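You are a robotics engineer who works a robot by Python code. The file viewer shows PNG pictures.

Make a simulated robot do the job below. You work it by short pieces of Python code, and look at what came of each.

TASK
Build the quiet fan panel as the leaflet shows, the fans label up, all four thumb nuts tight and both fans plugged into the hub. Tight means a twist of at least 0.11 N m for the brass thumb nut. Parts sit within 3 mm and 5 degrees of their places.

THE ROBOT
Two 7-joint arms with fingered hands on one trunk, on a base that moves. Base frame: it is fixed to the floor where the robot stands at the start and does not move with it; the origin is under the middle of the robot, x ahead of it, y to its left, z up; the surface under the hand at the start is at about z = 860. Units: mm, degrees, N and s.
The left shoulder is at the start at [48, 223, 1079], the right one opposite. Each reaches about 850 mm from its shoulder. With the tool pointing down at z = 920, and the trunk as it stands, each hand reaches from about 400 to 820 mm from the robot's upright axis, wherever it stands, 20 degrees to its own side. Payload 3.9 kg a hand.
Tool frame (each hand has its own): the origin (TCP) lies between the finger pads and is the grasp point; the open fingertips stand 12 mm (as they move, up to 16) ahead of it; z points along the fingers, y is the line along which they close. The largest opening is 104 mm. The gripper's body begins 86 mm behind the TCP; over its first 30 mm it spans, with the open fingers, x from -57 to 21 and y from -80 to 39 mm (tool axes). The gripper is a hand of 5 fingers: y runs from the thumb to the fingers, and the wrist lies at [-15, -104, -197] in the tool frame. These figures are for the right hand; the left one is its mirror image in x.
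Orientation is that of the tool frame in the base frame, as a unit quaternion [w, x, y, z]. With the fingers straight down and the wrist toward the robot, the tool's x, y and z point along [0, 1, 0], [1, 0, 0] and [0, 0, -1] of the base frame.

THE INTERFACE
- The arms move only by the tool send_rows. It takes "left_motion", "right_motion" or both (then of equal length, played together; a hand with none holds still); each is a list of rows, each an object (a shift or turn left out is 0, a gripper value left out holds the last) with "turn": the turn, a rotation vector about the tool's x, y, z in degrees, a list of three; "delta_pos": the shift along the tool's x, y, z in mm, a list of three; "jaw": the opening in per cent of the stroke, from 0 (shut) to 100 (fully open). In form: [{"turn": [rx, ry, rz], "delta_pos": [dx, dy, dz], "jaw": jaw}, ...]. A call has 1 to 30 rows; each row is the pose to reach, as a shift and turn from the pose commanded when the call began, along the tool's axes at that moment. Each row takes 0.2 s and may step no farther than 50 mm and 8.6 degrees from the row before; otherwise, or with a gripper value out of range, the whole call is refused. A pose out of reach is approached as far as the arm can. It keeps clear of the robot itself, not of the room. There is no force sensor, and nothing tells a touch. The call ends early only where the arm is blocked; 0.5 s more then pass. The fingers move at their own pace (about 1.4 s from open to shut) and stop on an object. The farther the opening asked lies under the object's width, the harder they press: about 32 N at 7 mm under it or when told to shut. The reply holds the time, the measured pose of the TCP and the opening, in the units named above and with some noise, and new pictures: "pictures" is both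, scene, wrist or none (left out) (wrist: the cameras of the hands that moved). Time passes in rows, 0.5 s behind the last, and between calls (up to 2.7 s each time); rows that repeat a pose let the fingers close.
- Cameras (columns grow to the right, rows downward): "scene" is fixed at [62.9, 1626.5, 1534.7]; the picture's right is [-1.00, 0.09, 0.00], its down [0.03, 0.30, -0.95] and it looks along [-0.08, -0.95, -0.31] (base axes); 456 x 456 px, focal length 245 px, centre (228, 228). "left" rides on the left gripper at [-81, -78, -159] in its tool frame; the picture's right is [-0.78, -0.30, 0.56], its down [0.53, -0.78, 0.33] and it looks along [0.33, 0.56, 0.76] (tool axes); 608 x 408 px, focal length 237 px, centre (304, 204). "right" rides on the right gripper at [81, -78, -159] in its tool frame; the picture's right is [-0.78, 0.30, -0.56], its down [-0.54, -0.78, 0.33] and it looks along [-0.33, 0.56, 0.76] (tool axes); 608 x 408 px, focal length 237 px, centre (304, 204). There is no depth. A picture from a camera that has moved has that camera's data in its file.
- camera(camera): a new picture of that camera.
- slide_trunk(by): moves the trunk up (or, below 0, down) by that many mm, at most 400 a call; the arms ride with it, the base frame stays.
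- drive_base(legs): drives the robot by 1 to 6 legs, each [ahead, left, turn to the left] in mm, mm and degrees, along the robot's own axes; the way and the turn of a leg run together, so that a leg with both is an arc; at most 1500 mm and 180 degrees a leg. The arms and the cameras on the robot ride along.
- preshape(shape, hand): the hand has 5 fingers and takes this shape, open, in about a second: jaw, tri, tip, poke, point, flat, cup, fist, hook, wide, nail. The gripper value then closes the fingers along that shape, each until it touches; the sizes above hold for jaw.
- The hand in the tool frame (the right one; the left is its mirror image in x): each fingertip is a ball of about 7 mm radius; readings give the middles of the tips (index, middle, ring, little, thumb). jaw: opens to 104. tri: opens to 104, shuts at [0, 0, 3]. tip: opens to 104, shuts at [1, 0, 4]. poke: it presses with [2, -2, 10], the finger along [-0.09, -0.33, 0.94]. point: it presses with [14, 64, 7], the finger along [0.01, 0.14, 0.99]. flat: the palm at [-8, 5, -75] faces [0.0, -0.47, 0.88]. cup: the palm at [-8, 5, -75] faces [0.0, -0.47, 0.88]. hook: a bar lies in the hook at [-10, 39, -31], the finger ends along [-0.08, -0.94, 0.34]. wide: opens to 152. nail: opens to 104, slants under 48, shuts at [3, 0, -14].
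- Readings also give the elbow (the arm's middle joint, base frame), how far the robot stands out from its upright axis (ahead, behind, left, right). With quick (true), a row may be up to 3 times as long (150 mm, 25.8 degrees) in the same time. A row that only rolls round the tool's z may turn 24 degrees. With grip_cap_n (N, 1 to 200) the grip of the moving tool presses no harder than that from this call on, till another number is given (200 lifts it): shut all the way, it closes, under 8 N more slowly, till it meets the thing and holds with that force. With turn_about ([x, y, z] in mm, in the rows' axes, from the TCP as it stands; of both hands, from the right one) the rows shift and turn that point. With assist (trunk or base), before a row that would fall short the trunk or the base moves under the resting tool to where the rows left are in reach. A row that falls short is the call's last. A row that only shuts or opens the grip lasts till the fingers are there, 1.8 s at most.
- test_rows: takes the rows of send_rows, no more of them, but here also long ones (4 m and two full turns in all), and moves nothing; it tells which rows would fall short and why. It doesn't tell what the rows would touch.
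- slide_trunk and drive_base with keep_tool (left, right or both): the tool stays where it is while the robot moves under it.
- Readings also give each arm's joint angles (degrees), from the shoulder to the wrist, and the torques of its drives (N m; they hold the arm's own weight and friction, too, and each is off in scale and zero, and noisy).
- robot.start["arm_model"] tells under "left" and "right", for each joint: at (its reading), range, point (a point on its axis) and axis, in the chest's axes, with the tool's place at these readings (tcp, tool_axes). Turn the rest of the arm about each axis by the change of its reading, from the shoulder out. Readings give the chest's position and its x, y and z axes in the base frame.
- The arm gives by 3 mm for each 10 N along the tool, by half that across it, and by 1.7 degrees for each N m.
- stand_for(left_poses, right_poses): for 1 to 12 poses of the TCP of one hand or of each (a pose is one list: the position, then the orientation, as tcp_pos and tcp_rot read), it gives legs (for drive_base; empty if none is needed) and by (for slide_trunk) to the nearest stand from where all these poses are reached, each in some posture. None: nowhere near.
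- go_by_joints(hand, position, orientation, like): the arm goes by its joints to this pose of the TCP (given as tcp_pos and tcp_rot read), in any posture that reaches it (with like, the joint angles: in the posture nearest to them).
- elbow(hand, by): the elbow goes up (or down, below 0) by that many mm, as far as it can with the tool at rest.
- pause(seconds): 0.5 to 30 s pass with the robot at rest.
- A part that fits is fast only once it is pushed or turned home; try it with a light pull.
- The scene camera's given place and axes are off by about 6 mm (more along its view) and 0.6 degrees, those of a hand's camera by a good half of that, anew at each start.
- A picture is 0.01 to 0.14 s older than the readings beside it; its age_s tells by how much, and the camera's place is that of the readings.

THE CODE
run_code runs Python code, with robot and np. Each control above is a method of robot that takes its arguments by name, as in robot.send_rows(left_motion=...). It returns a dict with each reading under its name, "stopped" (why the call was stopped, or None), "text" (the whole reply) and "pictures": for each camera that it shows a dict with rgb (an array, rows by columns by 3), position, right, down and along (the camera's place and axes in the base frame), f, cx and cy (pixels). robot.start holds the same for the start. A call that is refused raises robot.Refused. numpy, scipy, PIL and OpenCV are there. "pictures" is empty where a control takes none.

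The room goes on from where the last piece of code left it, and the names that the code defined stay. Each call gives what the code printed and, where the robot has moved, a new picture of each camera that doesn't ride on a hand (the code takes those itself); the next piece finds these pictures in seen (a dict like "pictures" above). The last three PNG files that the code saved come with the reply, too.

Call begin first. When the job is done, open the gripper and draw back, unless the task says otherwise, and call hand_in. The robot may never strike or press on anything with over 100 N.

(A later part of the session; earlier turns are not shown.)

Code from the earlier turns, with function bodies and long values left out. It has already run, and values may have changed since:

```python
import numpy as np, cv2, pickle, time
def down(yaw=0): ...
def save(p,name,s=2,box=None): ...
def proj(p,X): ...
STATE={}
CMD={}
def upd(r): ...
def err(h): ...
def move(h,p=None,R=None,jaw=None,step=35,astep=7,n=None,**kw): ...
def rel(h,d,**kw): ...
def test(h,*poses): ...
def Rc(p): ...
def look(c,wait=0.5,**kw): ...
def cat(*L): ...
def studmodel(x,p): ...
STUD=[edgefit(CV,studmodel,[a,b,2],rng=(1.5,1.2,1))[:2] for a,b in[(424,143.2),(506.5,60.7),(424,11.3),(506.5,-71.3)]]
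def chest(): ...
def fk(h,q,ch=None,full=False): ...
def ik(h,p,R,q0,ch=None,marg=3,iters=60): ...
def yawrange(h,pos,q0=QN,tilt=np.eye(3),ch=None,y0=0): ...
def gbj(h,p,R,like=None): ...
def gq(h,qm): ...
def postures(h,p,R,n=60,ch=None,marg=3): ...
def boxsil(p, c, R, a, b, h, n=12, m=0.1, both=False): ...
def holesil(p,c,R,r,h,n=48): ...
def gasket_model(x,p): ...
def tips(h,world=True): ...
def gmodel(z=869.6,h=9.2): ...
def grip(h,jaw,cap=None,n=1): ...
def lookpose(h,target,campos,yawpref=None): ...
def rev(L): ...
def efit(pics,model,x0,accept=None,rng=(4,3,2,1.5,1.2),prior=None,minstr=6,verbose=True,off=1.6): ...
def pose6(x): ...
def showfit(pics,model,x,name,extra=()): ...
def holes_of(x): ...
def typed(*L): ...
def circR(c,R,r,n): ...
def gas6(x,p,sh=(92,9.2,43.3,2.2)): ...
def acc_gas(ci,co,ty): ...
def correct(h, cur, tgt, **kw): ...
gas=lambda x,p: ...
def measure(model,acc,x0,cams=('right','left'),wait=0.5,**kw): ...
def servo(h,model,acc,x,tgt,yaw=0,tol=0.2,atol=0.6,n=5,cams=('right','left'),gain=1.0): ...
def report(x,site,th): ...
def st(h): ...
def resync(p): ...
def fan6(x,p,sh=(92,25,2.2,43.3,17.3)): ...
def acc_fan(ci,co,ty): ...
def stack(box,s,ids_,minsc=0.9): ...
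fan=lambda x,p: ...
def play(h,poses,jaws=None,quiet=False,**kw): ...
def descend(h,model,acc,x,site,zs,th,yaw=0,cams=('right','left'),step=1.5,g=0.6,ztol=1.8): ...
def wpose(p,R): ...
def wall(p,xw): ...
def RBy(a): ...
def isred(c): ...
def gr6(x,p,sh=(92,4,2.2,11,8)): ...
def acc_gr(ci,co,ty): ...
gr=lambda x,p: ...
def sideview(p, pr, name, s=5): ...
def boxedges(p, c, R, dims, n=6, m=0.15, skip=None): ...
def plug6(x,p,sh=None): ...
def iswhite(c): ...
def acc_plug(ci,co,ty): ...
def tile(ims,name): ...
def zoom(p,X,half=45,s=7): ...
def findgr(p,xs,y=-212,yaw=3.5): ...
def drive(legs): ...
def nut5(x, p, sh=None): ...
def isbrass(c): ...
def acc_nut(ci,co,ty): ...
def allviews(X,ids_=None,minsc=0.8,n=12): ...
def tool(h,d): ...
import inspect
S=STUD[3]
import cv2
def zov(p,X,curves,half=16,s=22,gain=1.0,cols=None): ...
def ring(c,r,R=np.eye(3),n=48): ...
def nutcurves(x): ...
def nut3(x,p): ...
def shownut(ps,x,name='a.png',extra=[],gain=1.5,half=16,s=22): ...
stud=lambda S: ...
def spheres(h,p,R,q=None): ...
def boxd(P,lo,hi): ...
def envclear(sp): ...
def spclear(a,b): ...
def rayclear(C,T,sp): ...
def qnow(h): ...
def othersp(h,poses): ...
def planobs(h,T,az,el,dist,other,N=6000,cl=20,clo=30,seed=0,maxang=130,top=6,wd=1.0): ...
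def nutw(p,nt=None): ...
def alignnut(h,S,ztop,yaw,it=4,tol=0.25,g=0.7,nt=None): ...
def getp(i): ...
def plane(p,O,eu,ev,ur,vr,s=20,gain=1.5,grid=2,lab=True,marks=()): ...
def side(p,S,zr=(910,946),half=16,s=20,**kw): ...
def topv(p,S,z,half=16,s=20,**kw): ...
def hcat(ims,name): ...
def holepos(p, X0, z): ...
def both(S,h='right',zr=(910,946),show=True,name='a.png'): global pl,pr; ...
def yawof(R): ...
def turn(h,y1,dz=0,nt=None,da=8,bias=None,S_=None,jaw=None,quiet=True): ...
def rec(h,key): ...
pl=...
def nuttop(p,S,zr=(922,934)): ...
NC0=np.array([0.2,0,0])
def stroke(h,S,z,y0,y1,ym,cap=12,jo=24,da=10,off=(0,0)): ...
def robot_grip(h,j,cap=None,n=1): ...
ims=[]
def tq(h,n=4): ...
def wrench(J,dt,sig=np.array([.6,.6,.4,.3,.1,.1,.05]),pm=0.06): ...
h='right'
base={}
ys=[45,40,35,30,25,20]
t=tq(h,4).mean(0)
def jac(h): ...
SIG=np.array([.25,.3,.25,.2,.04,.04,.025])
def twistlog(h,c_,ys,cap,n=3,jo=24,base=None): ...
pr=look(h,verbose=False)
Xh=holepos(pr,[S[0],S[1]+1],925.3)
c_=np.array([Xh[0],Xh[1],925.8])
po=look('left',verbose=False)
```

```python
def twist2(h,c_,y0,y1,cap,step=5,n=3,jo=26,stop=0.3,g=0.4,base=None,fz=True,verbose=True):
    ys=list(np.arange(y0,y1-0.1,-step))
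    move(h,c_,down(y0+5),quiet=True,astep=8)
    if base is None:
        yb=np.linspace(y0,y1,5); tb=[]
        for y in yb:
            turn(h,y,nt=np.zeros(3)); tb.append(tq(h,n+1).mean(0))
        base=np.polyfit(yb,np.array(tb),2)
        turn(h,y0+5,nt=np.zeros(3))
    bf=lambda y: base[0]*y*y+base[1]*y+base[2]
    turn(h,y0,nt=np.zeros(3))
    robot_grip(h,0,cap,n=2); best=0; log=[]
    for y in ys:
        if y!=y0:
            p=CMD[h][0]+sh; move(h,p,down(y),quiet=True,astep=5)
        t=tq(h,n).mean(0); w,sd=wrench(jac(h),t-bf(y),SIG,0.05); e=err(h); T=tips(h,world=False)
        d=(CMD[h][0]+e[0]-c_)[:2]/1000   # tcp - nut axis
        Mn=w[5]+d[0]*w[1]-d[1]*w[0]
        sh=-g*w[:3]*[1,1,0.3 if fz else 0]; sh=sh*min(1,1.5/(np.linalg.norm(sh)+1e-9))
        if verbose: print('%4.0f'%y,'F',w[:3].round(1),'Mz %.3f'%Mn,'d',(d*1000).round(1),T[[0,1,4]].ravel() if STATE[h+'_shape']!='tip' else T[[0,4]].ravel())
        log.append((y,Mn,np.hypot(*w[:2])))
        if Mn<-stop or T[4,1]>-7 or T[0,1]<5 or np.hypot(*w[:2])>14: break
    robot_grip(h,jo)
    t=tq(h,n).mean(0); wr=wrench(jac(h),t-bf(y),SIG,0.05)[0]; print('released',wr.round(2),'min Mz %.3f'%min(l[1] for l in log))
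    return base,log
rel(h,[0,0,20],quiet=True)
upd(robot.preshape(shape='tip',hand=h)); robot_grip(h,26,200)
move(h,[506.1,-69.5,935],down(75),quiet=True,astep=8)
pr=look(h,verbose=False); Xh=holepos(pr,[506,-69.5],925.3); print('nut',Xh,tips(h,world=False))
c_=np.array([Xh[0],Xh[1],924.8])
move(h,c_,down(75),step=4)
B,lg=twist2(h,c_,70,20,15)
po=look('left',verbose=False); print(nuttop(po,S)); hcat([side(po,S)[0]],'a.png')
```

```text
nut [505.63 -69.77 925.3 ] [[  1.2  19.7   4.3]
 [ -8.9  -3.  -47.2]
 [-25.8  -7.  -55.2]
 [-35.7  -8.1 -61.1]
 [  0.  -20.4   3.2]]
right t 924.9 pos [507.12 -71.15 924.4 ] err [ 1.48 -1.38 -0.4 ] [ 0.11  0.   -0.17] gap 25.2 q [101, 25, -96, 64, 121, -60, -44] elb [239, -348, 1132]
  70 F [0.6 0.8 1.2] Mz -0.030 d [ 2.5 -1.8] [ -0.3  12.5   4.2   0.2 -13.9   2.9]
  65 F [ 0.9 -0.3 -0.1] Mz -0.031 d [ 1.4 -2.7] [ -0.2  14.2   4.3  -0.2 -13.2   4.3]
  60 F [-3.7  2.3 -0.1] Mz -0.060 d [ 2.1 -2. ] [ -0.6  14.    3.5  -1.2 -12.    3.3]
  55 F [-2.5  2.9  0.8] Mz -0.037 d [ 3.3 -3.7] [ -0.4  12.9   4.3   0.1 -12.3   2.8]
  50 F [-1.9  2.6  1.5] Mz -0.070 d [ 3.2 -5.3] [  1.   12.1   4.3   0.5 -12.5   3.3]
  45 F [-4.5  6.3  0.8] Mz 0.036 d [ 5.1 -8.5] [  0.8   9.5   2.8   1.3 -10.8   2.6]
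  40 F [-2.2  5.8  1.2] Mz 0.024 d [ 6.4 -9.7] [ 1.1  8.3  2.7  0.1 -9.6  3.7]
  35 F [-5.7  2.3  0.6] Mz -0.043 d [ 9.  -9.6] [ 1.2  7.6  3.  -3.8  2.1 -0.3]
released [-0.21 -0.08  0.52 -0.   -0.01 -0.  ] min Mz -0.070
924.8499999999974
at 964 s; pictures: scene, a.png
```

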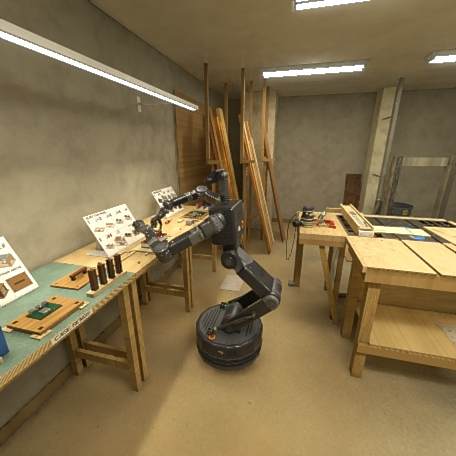

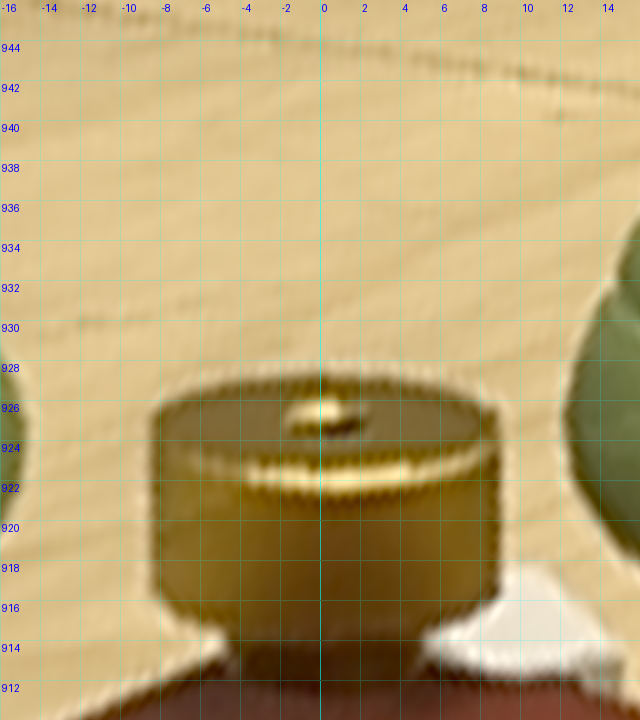

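```python
move(h,[506,-75,965],down(20),step=15,quiet=True)
upd(robot.preshape(shape='tri',hand=h)); robot_grip(h,30,200)
move(h,[460,-200,965],down(10),quiet=True)
move(h,[429.7,-330.3,900],down(10),step=25)
pr=look('right')
x=efit([pr],lambda x,p: nut5([x[0],x[1],872.0,0,0],p),[429.7,-330.3],accept=acc_nut,off=1.4)
Xh=holepos(pr,x,871.9); print(Xh)
save(pr,'r.png'); hcat([topv(pr,Xh[:2],871.9,half=30,s=10,grid=5)],'a.png')
```

```text
right t 971.1 pos [ 431.45 -331.95  899.5 ] err [ 1.75 -1.65 -0.5 ] [0.31 0.08 0.02] gap 29.4 q [122, 66, -124, 105, 77, -45, 35] elb [74, -517, 1162]
pic 383 loc 3 / 15 med 0.73 corr [-0.12  0.43  0.57 -0.05  0.01 -0.04]
fit [ 429.86 -330.85] n [54] med 0.1 inl 0.93 sd [0.06 0.06]
[ 429.72 -330.24  871.9 ]
at 972 s; pictures: scene, r.png, a.png
```

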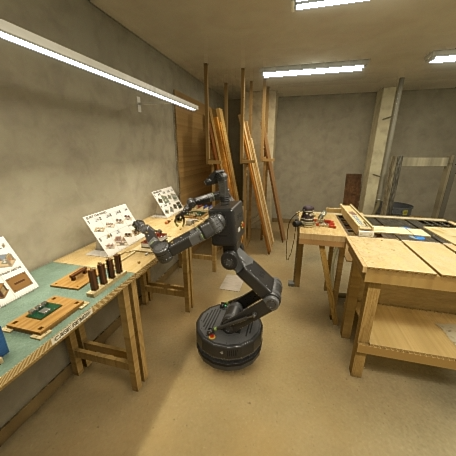

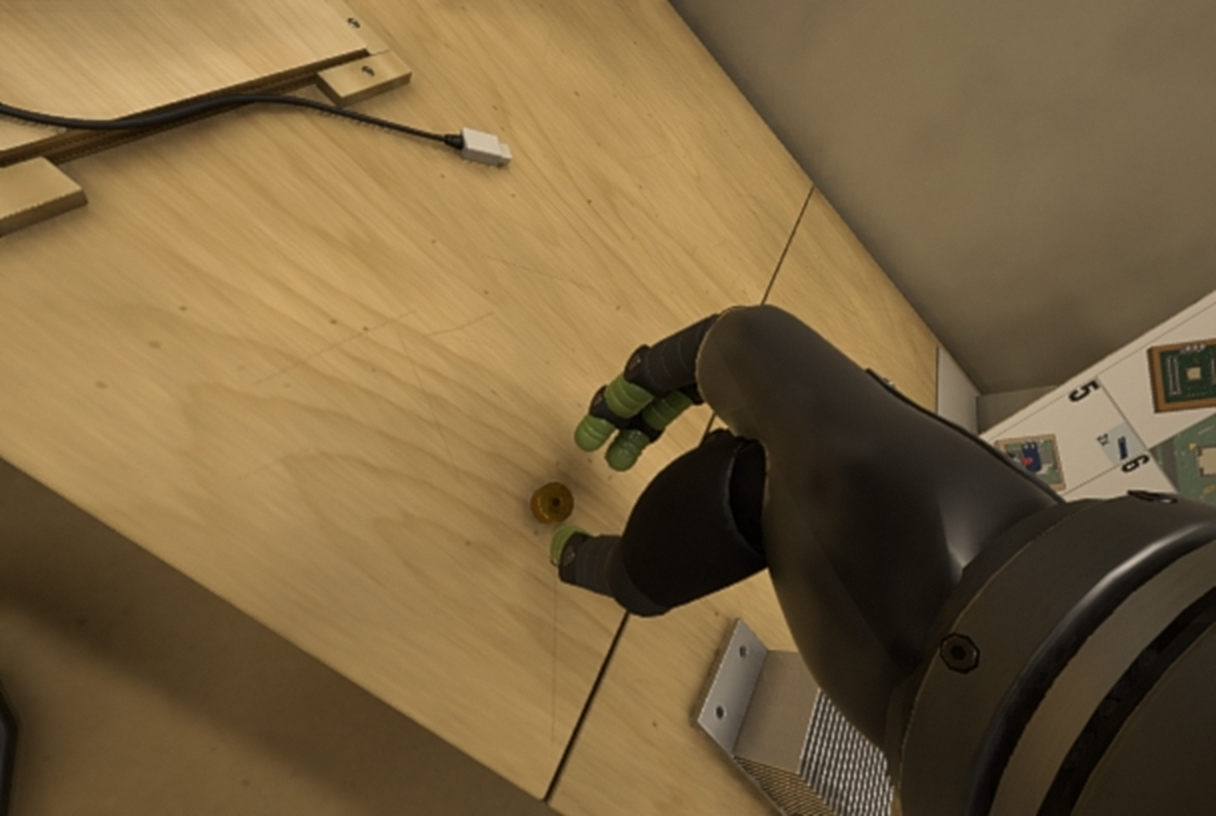

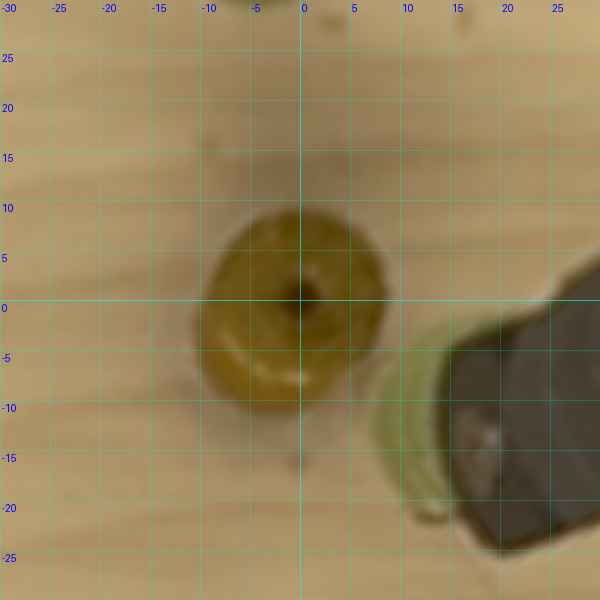

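```python
NTS={'right':np.array([1.3,0.3,-0.3]),'left':np.array([0,0.3,-0.3])}
def picknut(h,X,yaw,z=872.6,cap=9):
    R=down(yaw); nt=NTS[h]
    move(h,np.r_[X[:2],882]-R@nt*[1,1,0],R,step=10,quiet=True)
    p=look(h,verbose=False); Xh=holepos(p,X,871.9); e=Xh-(p['pt']+p['Rt']@nt); print('e',e.round(2))
    move(h,np.r_[CMD[h][0][:2]+0.8*e[:2],z],R,step=3)
    p=look(h,verbose=False); Xh=holepos(p,Xh,871.9); e=Xh-(p['pt']+p['Rt']@nt); print('e',e.round(2),'true z',p['pt'][2].round(2))
    I0=topv(p,Xh[:2],871.9,half=24,s=12,grid=4)
    grip(h,0,cap=5,n=2); grip(h,0,cap=cap,n=1)
    p=look(h,verbose=False); Xg=holepos(p,Xh,871.9); nt2=p['Rt'].T@(Xg-p['pt']); print('nt',nt2.round(2))
    rel(h,[0,0,8],step=4,quiet=True); rel(h,[0,0,32],step=10,quiet=True)
    p=look(h,verbose=False); X2=nutw(p,nt2); X3=holepos(p,X2,X2[2]); print('moved in hand',(X3-X2).round(2),tips(h,world=False)[[0,1,4]].ravel())
    hcat([I0,topv(p,X2[:2],X2[2],half=24,s=12,grid=4)],'a.png')
    return p['Rt'].T@(X3-p['pt'])
NT=picknut('right',Xh,10); print(NT)
S=STUD[2]
oth=othersp('right',[([S[0],S[1],926],down(y)) for y in (100,65,30,0,-30)])
res=planobs('left',[S[0],S[1],926],(70,150),(8,24),(170,270),oth,N=80000,cl=25,clo=25,maxang=60,top=10,seed=2)
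```

```text
e [ -1.57   1.28 -11.21]
right t 974.7 pos [ 429.9  -331.77  873.1 ] err [ 1.51 -1.22  0.5 ] [0.21 0.14 0.02] gap 29.5 q [118, 66, -125, 105, 73, -42, 37] elb [82, -516, 1153]
e [-0.33  0.09 -0.88] true z 872.47
right t 976.6 pos [ 430.3  -331.42  873.2 ] err [ 1.91 -0.86  0.6 ] [0.11 0.2  0.02] gap 8.6 q [118, 66, -125, 105, 73, -42, 37] elb [77, -517, 1150]
   tips [[9.2, 12.3, 4.3], [-8.2, 11.0, 3.9], [-24.5, -6.6, -57.0], [-35.5, -7.7, -64.3], [0.0, -12.5, 3.2]]
right t 977.3 pos [ 430.34 -331.51  873.2 ] err [ 1.94 -0.95  0.6 ] [0.21 0.14 0.02] gap 7.7 q [118, 66, -125, 105, 73, -42, 37] elb [77, -517, 1150]
   tips [[9.5, 11.3, 3.7], [-9.1, 11.4, 3.1], [-24.4, -7.3, -62.6], [-36.1, -7.0, -67.6], [0.0, -12.5, 3.2]]
nt [1.19 0.31 0.77]
moved in hand [0.18 0.05 0.  ] [  9.5  11.3   3.7  -9.1  11.4   3.1   0.  -12.5   3.2]
[1.2  0.5  0.77]
0 p [557.  90. 974.] z [ 0.65 -0.48 -0.59] D 174 az 106 el 20 uv 240 -100 ang 17 q [ 88.  46. -94.  87.  35.  12.  30.] cl 38 46 elb [ 184.  445. 1070.]
1 p [544.  93. 979.] z [ 0.72 -0.56 -0.41] D 172 az 109 el 8 uv 225 -89 ang 21 q [ 66.  45. -68.  88.  22.  17.  29.] cl 28 40 elb [159. 444. 990.]
2 p [520.  91. 973.] z [ 0.62 -0.57 -0.54] D 180 az 121 el 21 uv 208 6 ang 18 q [ 62.  48. -63.  98.  30.   1.  35.] cl 26 35 elb [142. 455. 981.]
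3 p [550.  99. 993.] z [ 0.77 -0.39 -0.51] D 180 az 107 el 17 uv 214 -143 ang 23 q [ 85.  49. -86.  92.  26.   7.  22.] cl 51 30 elb [ 171.  457. 1059.]
4 p [564.  61. 972.] z [ 0.64 -0.54 -0.55] D 175 az 94 el 13 uv 165 -144 ang 36 q [  98.   37. -109.   74.   28.   31.   29.] cl 28 25 elb [ 216.  408. 1108.]
5 p [570.  16. 972.] z [ 0.32 -0.74 -0.59] D 173 az 79 el 19 uv 223 -81 ang 46 q [  98.   20. -119.   45.   31.   60.   52.] cl 36 40 elb [ 257.  319. 1103.]
6 p [545.  15. 984.] z [ 0.16 -0.87 -0.46] D 172 az 89 el 24 uv 228 70 ang 50 q [  93.   26. -112.   55.   40.   56.   63.] cl 31 35 elb [ 246.  350. 1082.]
7 p [547.  22. 978.] z [ 0.17 -0.87 -0.46] D 174 az 90 el 23 uv 226 65 ang 49 q [  93.   27. -113.   56.   41.   54.   63.] cl 29 39 elb [ 243.  356. 1082.]
8 p [546.  87. 975.] z [ 0.67 -0.52 -0.53] D 186 az 104 el 12 uv 175 -111 ang 27 q [ 90.  46. -97.  85.  28.  21.  28.] cl 35 28 elb [ 185.  445. 1075.]
9 p [555.  58. 981.] z [ 0.55 -0.63 -0.55] D 184 az 94 el 15 uv 184 -98 ang 37 q [  98.   37. -110.   71.   29.   38.   35.] cl 39 27 elb [ 218.  404. 1108.]
621 cands
at 981 s; pictures: scene, a.png
```

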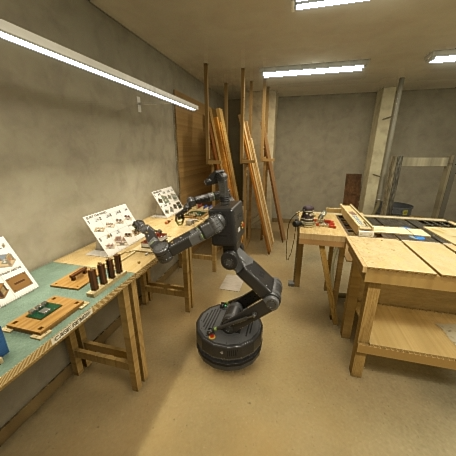

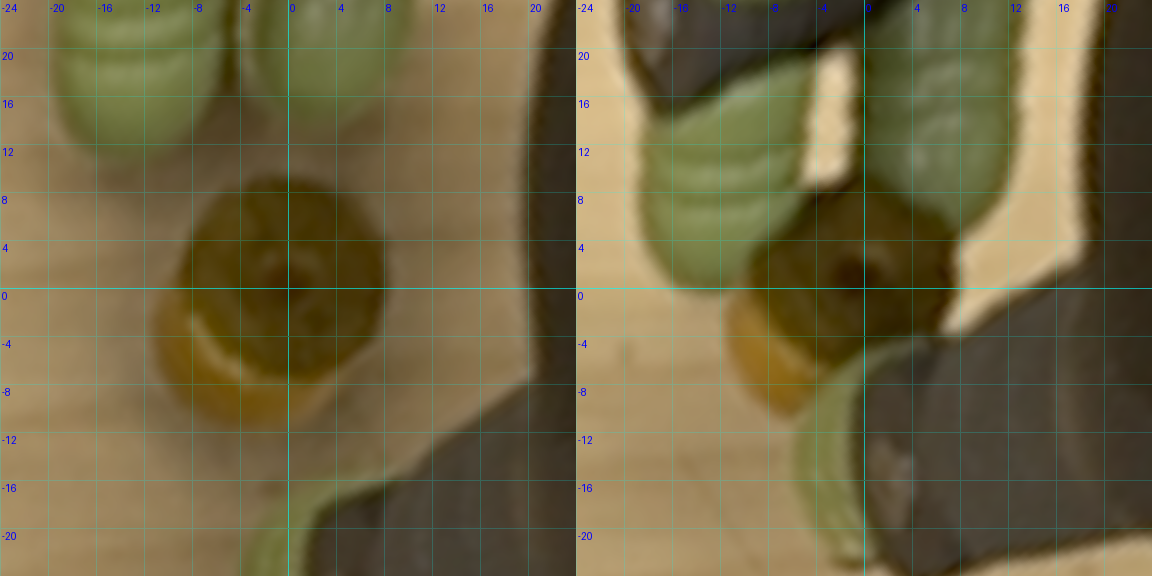

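```python
pO,RO,qO=res[3]
print(test('left',(pO,RO)))
move('left',pO,RO,step=20,astep=6)
print('clear',envclear(spheres('left',pO,RO,qnow('left'))))
move('right',[425,-200,970],down(17),step=30,quiet=True)
move('right',[S[0],S[1],965],down(17),step=30,quiet=True)
move('right',[S[0],S[1],942],down(17),step=8)
Xh,I=both(S)
save(pl,'l.png')
spL=spheres('left',*CMD['left'],qnow('left'))
for y in (130,110,95,60,30,0,-30,-45,-60,-75):
    print(y, round(spclear(othersp('right',[([S[0],S[1],926],down(y))]),spL)),end='; ')
print(STATE["right joints allow a turn about the tool's z of"])
```

```text
every row is in reach
left fingertips at the last pose, as now bent (base frame): [[546.0, -101.0, 989.0], [560.0, -95.0, 997.0], [533.0, -44.0, 1037.0], [539.0, -35.0, 1046.0], [553.0, -93.0, 989.0]]
left t 982.3 pos [548.6   98.79 993.2 ] err [-1.78 -0.46  0.51] [-0.06 -0.08  0.1 ] gap 0.1 q [84, 49, -85, 92, 24, 7, 24] elb [166, 456, 1059]
clear 50.763667368247084
right t 988.3 pos [425.38   9.57 941.9 ] err [ 2.17 -1.68 -0.1 ] [-0.1  -0.21 -0.24] gap 6.2 q [118, 19, -111, 100, 71, -58, 74] elb [232, -312, 1221]
model [426.3   10.68 941.26] hole-S [ 3.   -0.68] u -2.65 tcp-cmd [ 2.96 -1.86  0.03] nloc 77 101
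130 41; 110 44; 95 40; 60 37; 30 46; 0 61; -30 30; -45 5; -60 -12; -75 -31; [130.0, -140.0]
at 989 s; pictures: scene, a.png, l.png
```

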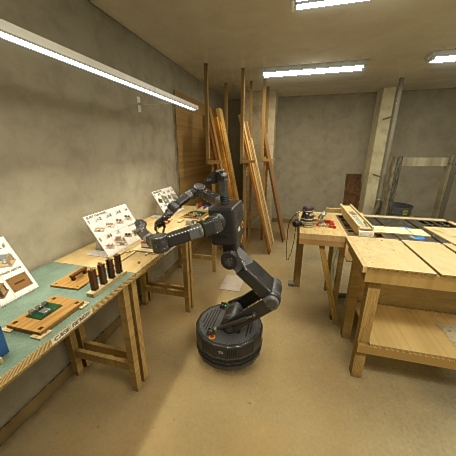

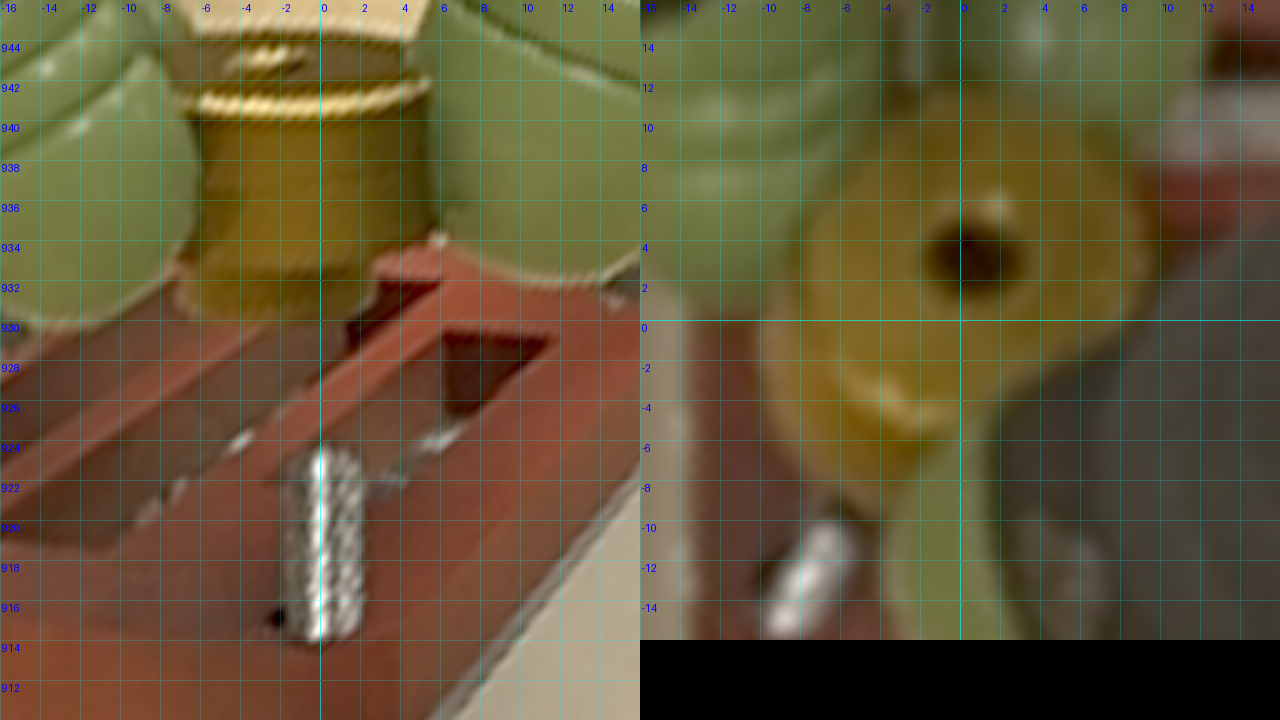

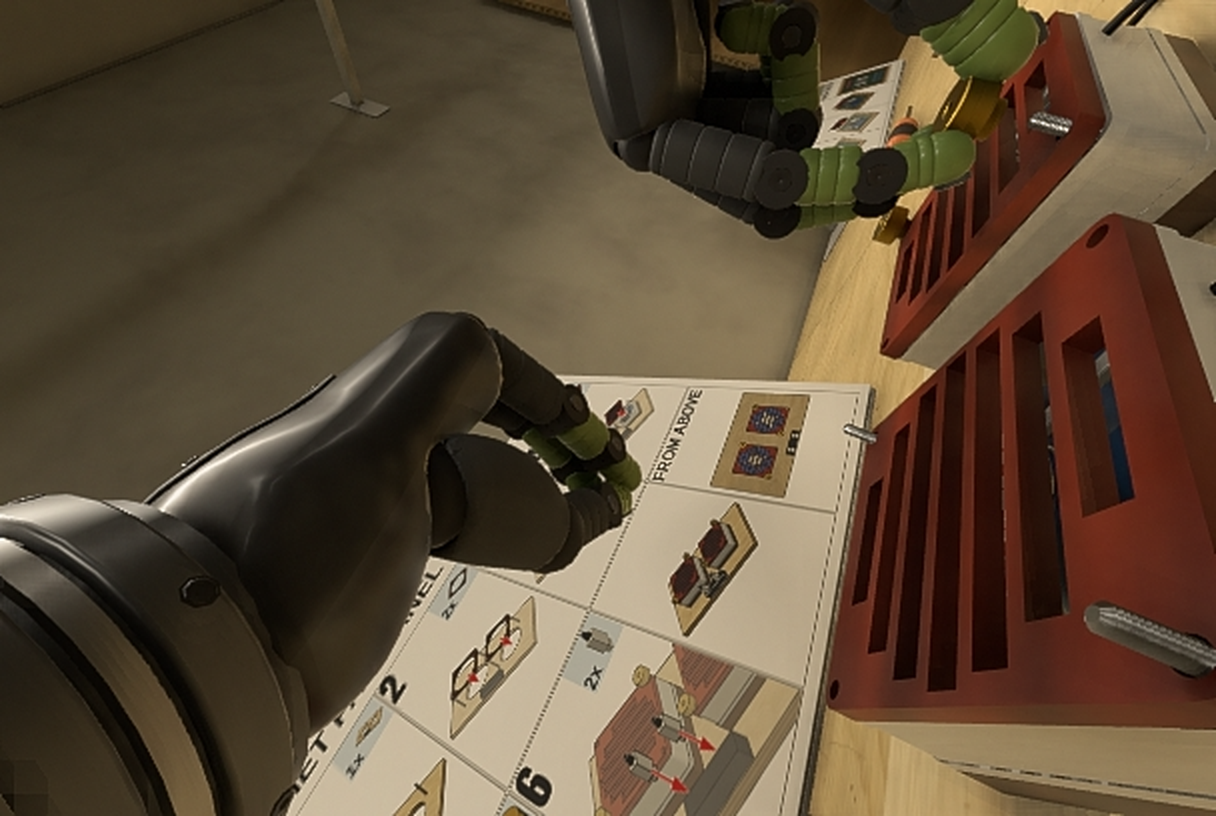

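```python
Ia,eu=side(pl,S,zr=(908,930),half=10,s=25); Ib,eu2=side(pr,S,zr=(905,930),half=10,s=25)
print(eu,eu2)
hcat([Ia,Ib,topv(pr,S,913.5,half=10,s=25)],'a.png')
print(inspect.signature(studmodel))
```

```text
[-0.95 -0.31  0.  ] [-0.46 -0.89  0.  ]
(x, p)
at 989 s; pictures: a.png
```

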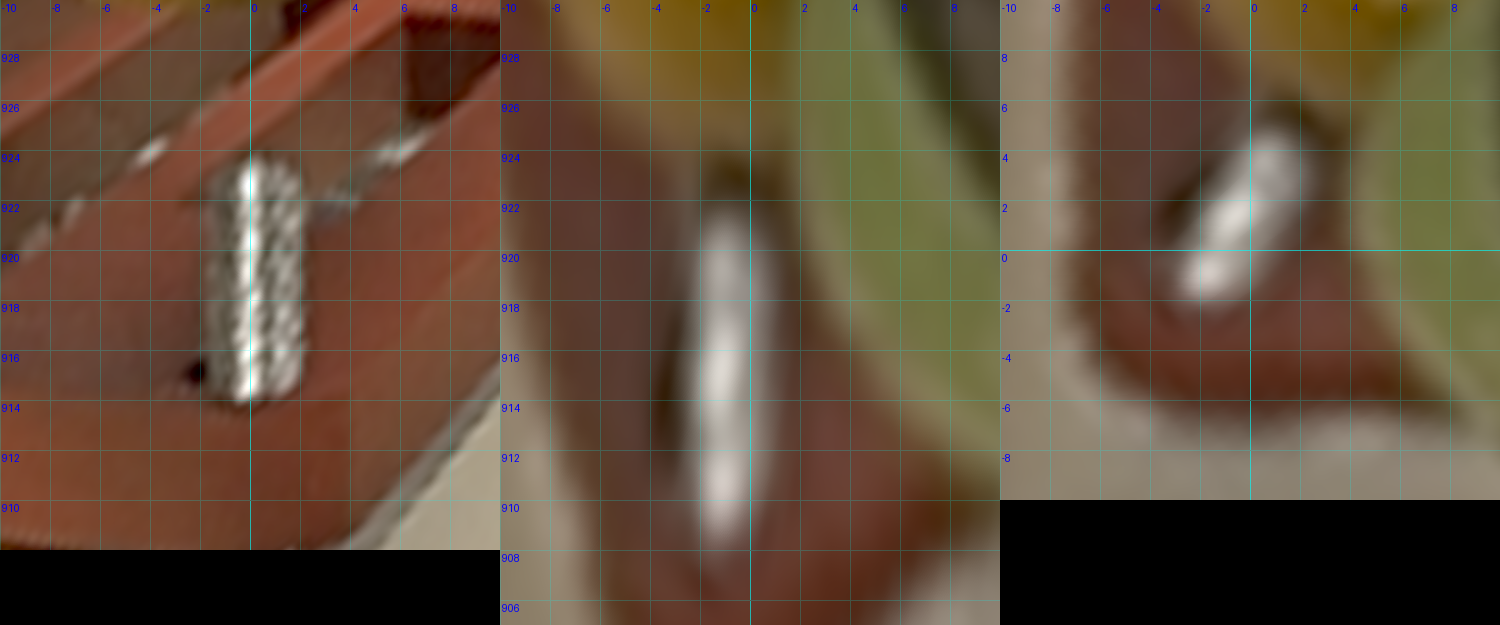

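```python
S=np.array([422.67,12.43])
Xh=holepos(pr,[425.6,10.9],942.2); NT=pr['Rt'].T@(Xh-pr['pt']); print(NT)
def centre(h,S,Xh,z,it=3,tol=0.3):
    ims=[]
    for k in range(it):
        e=np.r_[S-Xh[:2],z-Xh[2]]
        if k and np.hypot(*e[:2])<tol: break
        move(h,CMD[h][0]+e*(0.95 if k==0 else 0.6),CMD[h][1],step=3,quiet=True)
        Xh,I=both(S,h,show=False); ims.append(I)
    return Xh,ims
Xh,ims=centre('right',S,Xh,936.3)
hcat(ims[-1:]+[topv(pr,S,Xh[2])],'a.png')
```

```text
[ 1.57 -0.09 -0.17]
model [421.65  11.96 936.25] hole-S [-1.03 -0.46] u 1.12 tcp-cmd [ 1.79 -2.26 -0.31] nloc 77 98
model [422.67  12.82 936.12] hole-S [0.   0.39] u -0.12 tcp-cmd [ 2.19 -1.67 -0.48] nloc 77 102
model [423.03  12.61 936.92] hole-S [0.33 0.19] u -0.37 tcp-cmd [ 2.55 -1.65  0.22] nloc 77 101
at 992 s; pictures: scene, a.png
```

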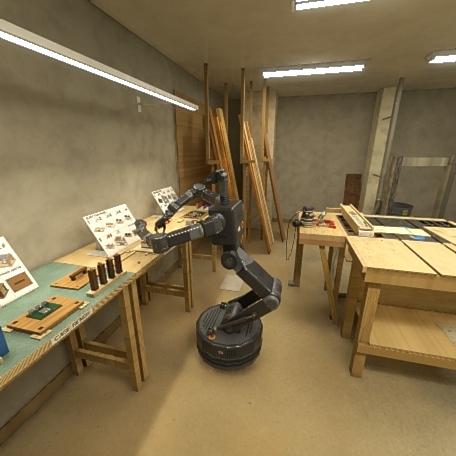

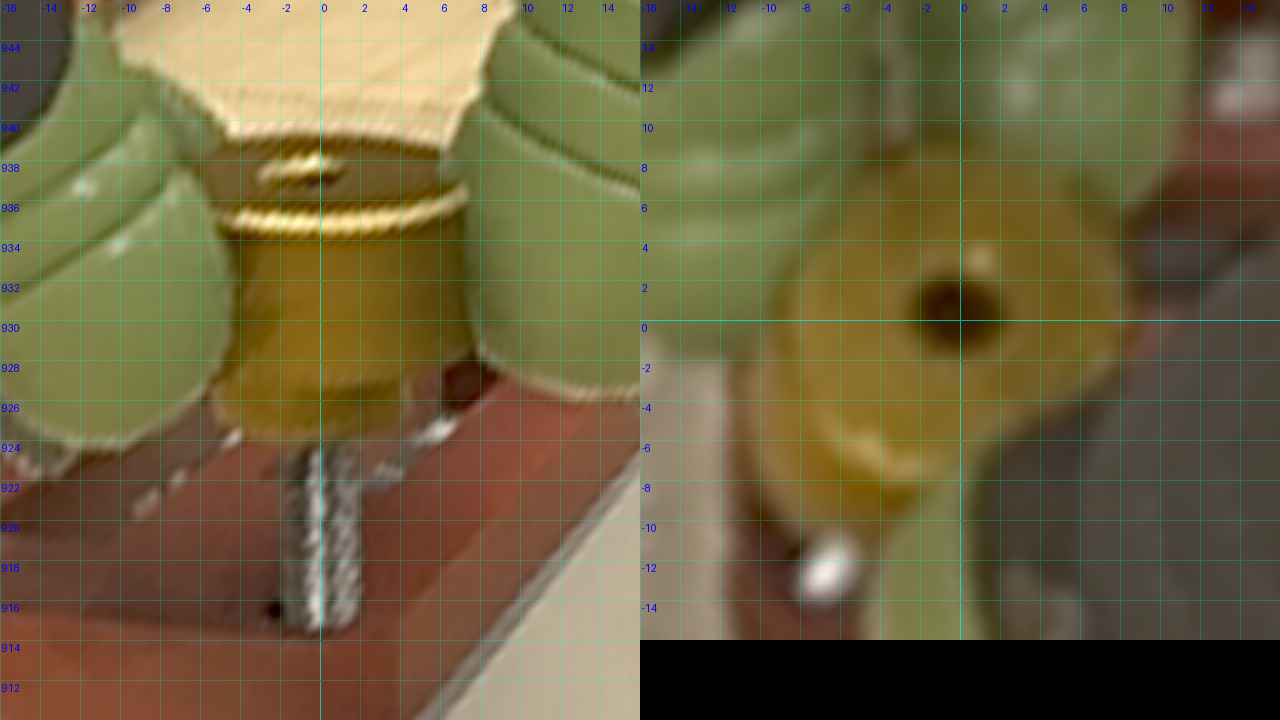

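```python
def lower(h,S,Xh,zs,g=0.5):
    ims=[]
    for z in zs:
        ph=pr if h=='right' else pl
        e=np.r_[g*(S-Xh[:2]),z-Xh[2]]; b0=(ph['pt']-CMD[h][0])[2]
        move(h,CMD[h][0]+e,CMD[h][1],step=1.5,quiet=True)
        Xh,I=both(S,h,show=False); ims.append(I)
        ph=pr if h=='right' else pl
        if Xh[2]-z>1.4: print('blocked'); break
    return Xh,ims
Xh,ims=lower('right',S,Xh,[934.0,931.8,929.5,927.4])
hcat([ims[0],ims[-2],ims[-1]],'a.png')
```

```text
model [422.45  12.54 934.5 ] hole-S [0.47 0.33] u -0.55 tcp-cmd [ 2.14 -1.62  0.72] nloc 79 99
model [422.17  12.38 931.7 ] hole-S [-0.13  0.08] u 0.10 tcp-cmd [ 2.1  -1.61  0.62] nloc 77 96
model [422.55  12.07 929.36] hole-S [ 0.14 -0.08] u -0.11 tcp-cmd [ 2.41 -1.88  0.48] nloc 78 102
model [422.22  12.6  927.51] hole-S [-0.21  0.21] u 0.13 tcp-cmd [ 2.15 -1.4   0.6 ] nloc 79 100
at 997 s; pictures: scene, a.png
```

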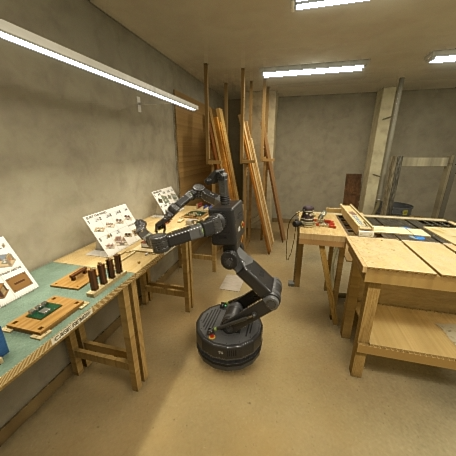

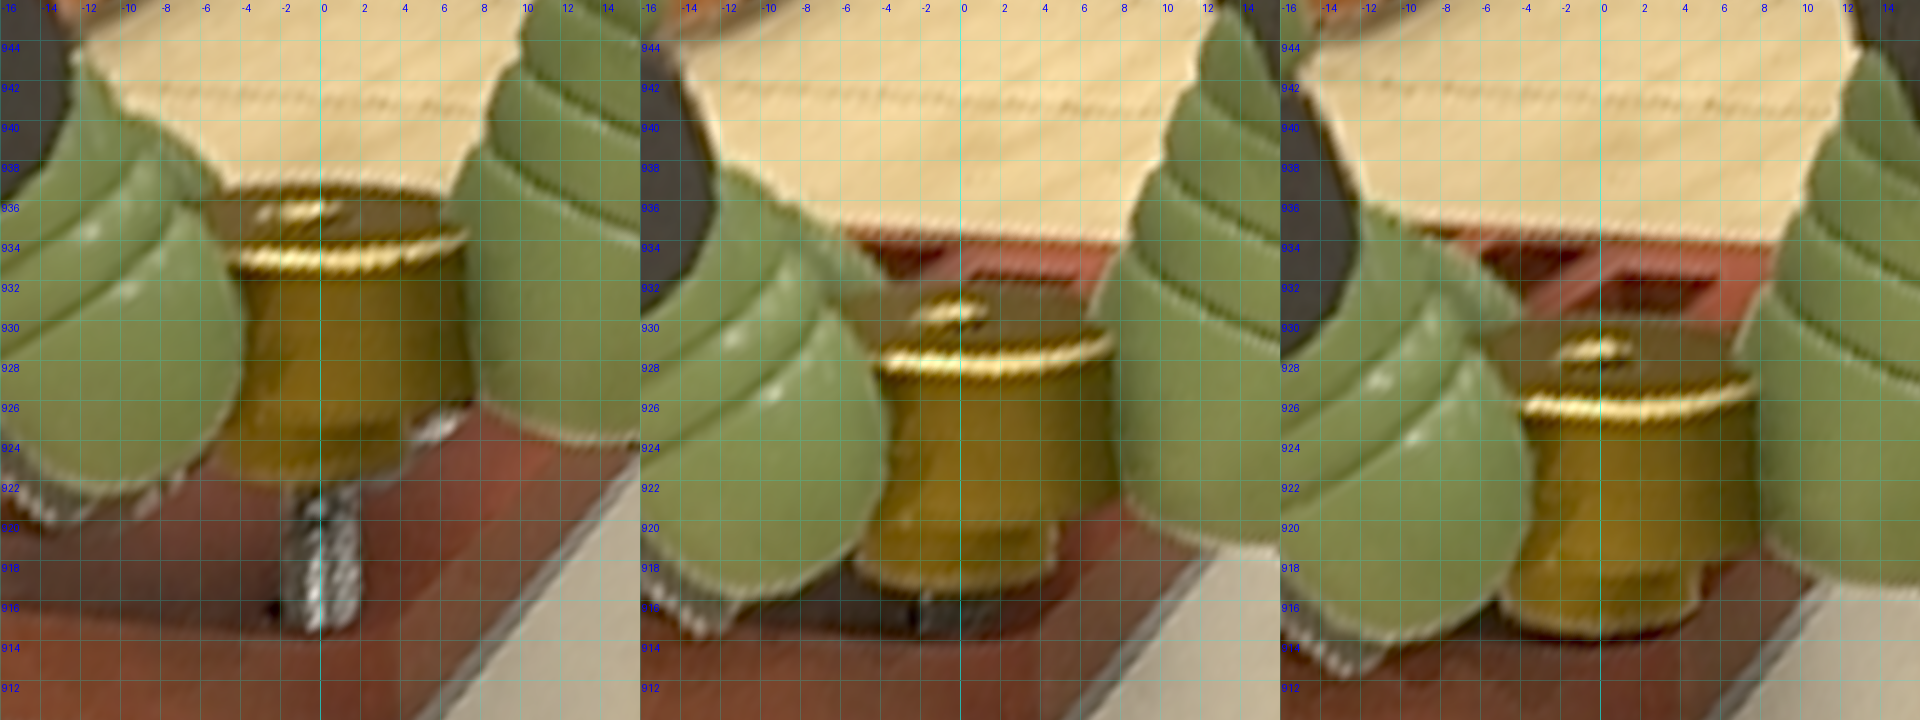

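```python
def nutrim(p,S,zr=(919,931)):
    # height from the bright near rim and the bore's glint
    d=np.array([S[0],S[1]])-p['position'][:2]; D=np.linalg.norm(d); d/=D; eu=np.array([d[1],-d[0],0])
    us=np.arange(-2.5,2.6,0.25); zs=np.arange(zr[0],zr[1],0.05); U,Z=np.meshgrid(us,zs)
    X=np.array([S[0]-8.5*d[0],S[1]-8.5*d[1],0])+U[...,None]*eu+Z[...,None]*np.array([0,0,1.])
    uv=np.array(proj(p,X.reshape(-1,3))).reshape(U.shape+(2,)).astype(np.float32)
    g=cv2.remap(p['rgb'].astype(np.float32),uv[...,0],uv[...,1],cv2.INTER_CUBIC).mean((1,2))
    g=cv2.GaussianBlur(g[:,None],(0,0),3)[:,0]
    pk=[i for i in range(1,len(g)-1) if g[i]>=g[i-1] and g[i]>g[i+1] and g[i]>g.min()+0.5*(g.max()-g.min())]
    return zs[pk[0]]+0.2 if pk else np.nan
def recentre(h,S,ztop,z,g=0.8):
    p=look(h,verbose=False); Xh=holepos(p,S,ztop); e=Xh-(p['pt']+p['Rt']@NTS[h]); e[2]=z-p['pt'][2]
    e=np.clip(e,-3,3)
    if np.abs(e).max()>0.45: move(h,CMD[h][0]+g*e,CMD[h][1],quiet=True)
    return Xh[:2],e
def stroke2(h,S,ztop,y0,y1,ym,cap=10,jo=24,da=12,zmin=925.3):
    o='left' if h=='right' else 'right'
    if abs(yawof(CMD[h][1])-y0)>0.5: turn(h,y0,nt=NC0,da=16)
    Sn,e0=recentre(h,S,ztop,max(zmin,ztop+0.1))
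    robot_grip(h,0,cap)
    t0=tips(h,world=False)[[0,1,4]]; ea=err(h)[0]
    turn(h,y1,nt=NC0,dz=-0.2,da=da)
    t1=tips(h,world=False)[[0,1,4]]; eb=err(h)[0]
    robot_grip(h,jo); ec=err(h)[0]
    turn(h,ym,nt=NC0,dz=0.2,da=16)
    po=look(o,verbose=False); ph=look(h,wait=0,verbose=False); Sm=holepos(ph,Sn,ztop)[:2]; zt=nutrim(po,Sm)
    print('top %.2f'%zt,'S',Sm.round(1),'e0',e0.round(1),'tips',t0[:,:2].ravel(),'->',t1[:,:2].ravel(),'defl',np.round(eb-ec,1))
    return po,zt,Sm
h='right'
print(nutrim(pl,S))
turn(h,-30,dz=-0.2)
robot_grip(h,24)
print(test(h,*[(CMD[h][0],down(y)) for y in (10,50,90,120)]))
zt=927.9; ims=[]
for k in range(3):
    po,z_,Sm=stroke2(h,S,zt,120,-30,17); ims.append(side(po,Sm,zr=(910,934),half=12)[0])
    if abs(z_-zt)<0.8: zt=z_; S=Sm
hcat(ims,'a.png')
```

```text
928.1499999999919
every row is in reach
right fingertips at the last pose, as now bent (base frame): [[388.0, -115.0, 923.0], [405.0, -112.0, 923.0], [426.0, -136.0, 984.0], [438.0, -135.0, 991.0], [404.0, -154.0, 924.0]]
top 928.00 S [423.2  12.3] e0 [ 2.1 -1.2  0.8] tips [  9.   11.2  -8.4  12.3  -0.2 -14. ] -> [  9.   11.2  -8.5  10.9  -0.2 -14. ] defl [-0.2  0.   0.2]
top 927.80 S [422.8  12.4] e0 [ 1.5 -1.1  0.1] tips [  9.3  11.7  -7.9  13.    1.2 -12.5] -> [  8.9   9.9  -9.   10.5   0.5 -14. ] defl [-0.3  0.4  0.2]
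top 927.55 S [422.8  11.8] e0 [-1.  -0.2  0.8] tips [  9.2  11.9  -8.3  13.    0.4 -11.3] -> [  9.5  10.9  -8.6  11.7  -0.9 -13.5] defl [ 0.9  0.3 -1.4]
at 1033 s; pictures: scene, a.png
```

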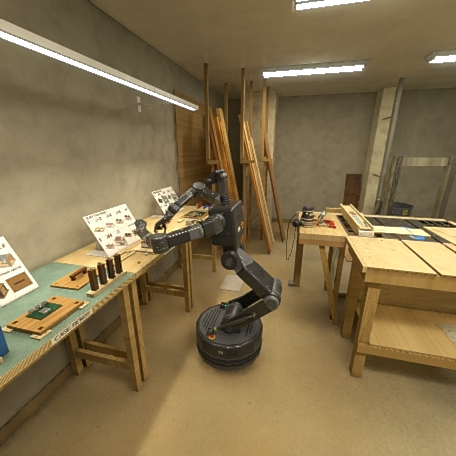

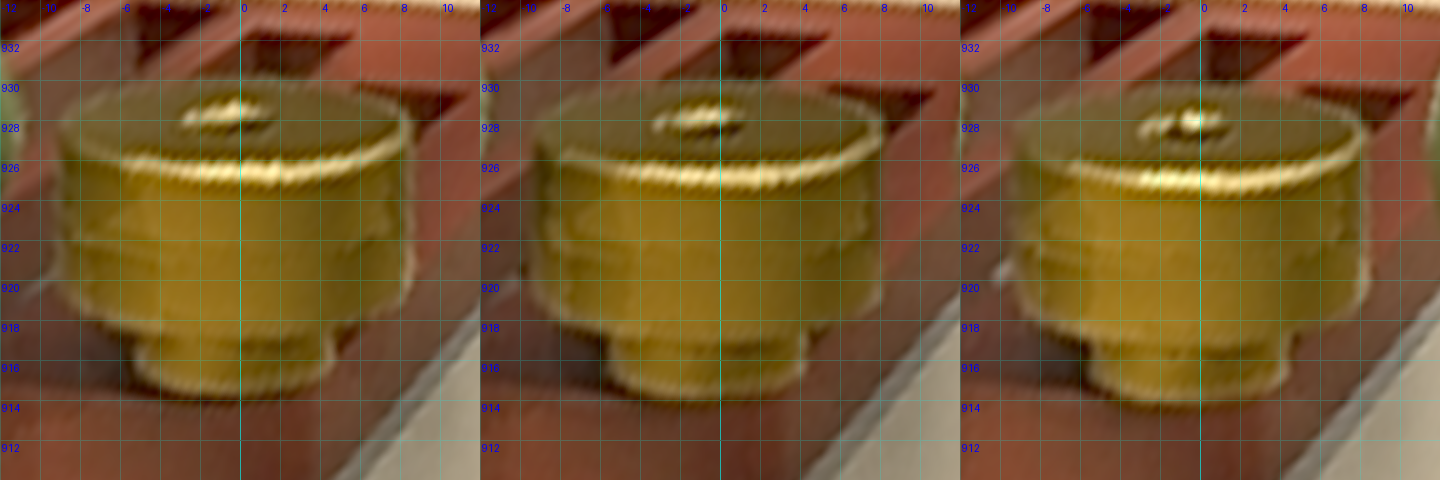

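```python
CAL=[]
def calib(h,S,ztop,yaws,amp=3.5,cap=12):
    for y in yaws:
        turn(h,y,nt=NC0,da=12)
        Sn,_=recentre(h,S,ztop,ztop+0.2)
        p0=CMD[h][0].copy(); b=tq(h,4).mean(0)
        robot_grip(h,0,cap)
        rows=[]
        for d in [(0,0),(1,0),(0,1),(-1,0),(0,-1),(0,0)]:
            move(h,p0+[amp*d[0],amp*d[1],0],CMD[h][1],quiet=True)
            t=tq(h,3).mean(0); p=look(h,wait=0,verbose=False); Xh=holepos(p,Sn,ztop)
            dd=(p['pt']+p['Rt']@NTS[h]*[1,1,0]-Xh)[:2]
            rows.append((jac(h),t,dd))
        robot_grip(h,24); b2=tq(h,4).mean(0); b=(b+b2)/2
        for J,t,dd in rows:
            w,sd=wrench(J,t-b,SIG,0.05); Mn=w[5]+(dd[0]*w[1]-dd[1]*w[0])/1000
            CAL.append((h,y,J,t-b,dd)); print(y,'F',w[:3].round(1),'M',w[3:].round(3),'Mn %.3f'%Mn,'d',dd.round(1))
calib('right',S,927.5,[70,40,10])
```

```text
70 F [-0.3  0.1  0.2] M [-0.01 -0.01 -0.04] Mn -0.041 d [0.4 0.3]
70 F [ 4.8  0.7 -0.2] M [-0.01  0.01 -0.02] Mn -0.017 d [1.2 0.4]
70 F [ 0.2  3.  -0.4] M [0.   0.01 0.02] Mn 0.022 d [0.3 1.2]
70 F [-4.  -0.7  1. ] M [0.02 0.   0.02] Mn 0.021 d [-0.3  0.1]
70 F [-0.  -3.9  0.6] M [-0.01 -0.01 -0.05] Mn -0.049 d [ 0.7 -1.4]
70 F [ 2.4 -0.2  0.6] M [0.01 0.01 0.01] Mn 0.007 d [0.9 0.2]
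40 F [-1.6 -0.1 -0.5] M [-0.    0.    0.04] Mn 0.039 d [-0.1  0.1]
40 F [3.  0.9 0.4] M [-0.    0.    0.03] Mn 0.028 d [0.7 0.3]
40 F [-1.8  2.4  1.4] M [0.01 0.01 0.1 ] Mn 0.104 d [-0.1  0.7]
40 F [-5.5 -1.6  2. ] M [ 0.   -0.    0.01] Mn 0.014 d [-1.6 -0.5]
40 F [-0.4 -4.   0.5] M [-0.01  0.01  0.03] Mn 0.028 d [-0.4 -0.6]
40 F [-0.1 -2.  -1.2] M [-0.03 -0.02 -0.01] Mn -0.015 d [ 0.1 -0. ]
10 F [0.6 0.8 1.1] M [-0.01  0.01  0.03] Mn 0.034 d [0.2 0.4]
10 F [3.5 1.2 0. ] M [0.   0.02 0.03] Mn 0.032 d [1.  0.1]
10 F [-1.2  3.   0.4] M [-0.02  0.02  0.03] Mn 0.032 d [-0.2  0.8]
10 F [-5.3 -1.3  2.6] M [-0.   -0.01 -0.03] Mn -0.027 d [-2.  -0.1]
10 F [-0.9 -4.6  1.3] M [-0.01  0.01  0.01] Mn 0.015 d [-0.3 -0.2]
10 F [-1.1 -1.6  0.7] M [0.01 0.02 0.04] Mn 0.041 d [-0.   0.8]
at 1099 s; pictures: scene
```

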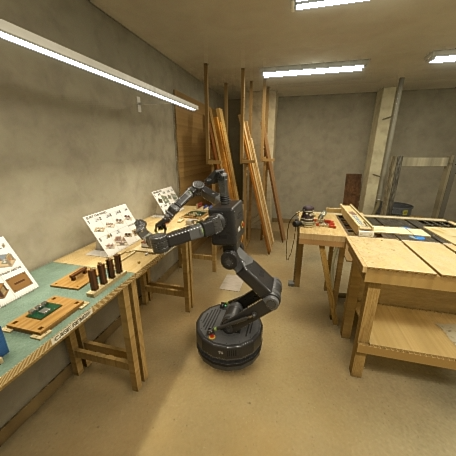

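```python
ims=[]
for k in range(6):
    po,z_,Sm=stroke2(h,S,zt,120,-30,17); ims.append(side(po,Sm,zr=(908,932),half=12)[0])
    if abs(z_-zt)<0.8: zt=z_; S=Sm
hcat(ims[::2]+ims[-1:],'a.png')
```

```text
top 927.30 S [422.1  11.6] e0 [ 2.5 -2.4 -0.1] tips [  9.9  10.9  -8.5  11.9   0.  -12.8] -> [  7.6  11.7  -9.2  11.5   0.  -12.8] defl [-0.2  0.8  0.4]
top 927.00 S [422.6  11.4] e0 [ 1.  -0.3  0.5] tips [ 10.2  10.8  -9.5  11.8   0.2 -13.1] -> [  8.7  11.   -8.9  10.4   0.6 -14.5] defl [0.3 1.5 0.7]
top 926.70 S [422.6  11.7] e0 [ 0.9  0.2 -0.7] tips [  8.7  11.2  -9.2  11.   -0.1 -12.6] -> [  9.1   9.6  -9.   10.9  -0.3 -13.4] defl [1.6 0.5 0.1]
top 926.35 S [422.9  11.5] e0 [-0.1  0.6 -0.7] tips [  9.3  11.6  -9.3  11.   -0.7 -12.8] -> [  8.6  10.4  -9.2  10.7   0.5 -13.9] defl [-0.5  0.1 -0.1]
top 926.15 S [423.   11.3] e0 [ 1.  -0.4 -0.5] tips [  8.8  10.8  -8.9   9.8  -0.7 -13.3] -> [  7.3  10.2  -8.7   9.4  -0.9 -15.3] defl [-0.2  0.5  0.3]
top 925.75 S [423.4  11.4] e0 [0.2 0.7 0.5] tips [  8.4  12.   -9.3  11.5  -0.2 -12.6] -> [  8.7  11.1  -9.6  10.6  -1.9 -13.4] defl [-1.8 -0.   0.5]
at 1165 s; pictures: scene, a.png
```

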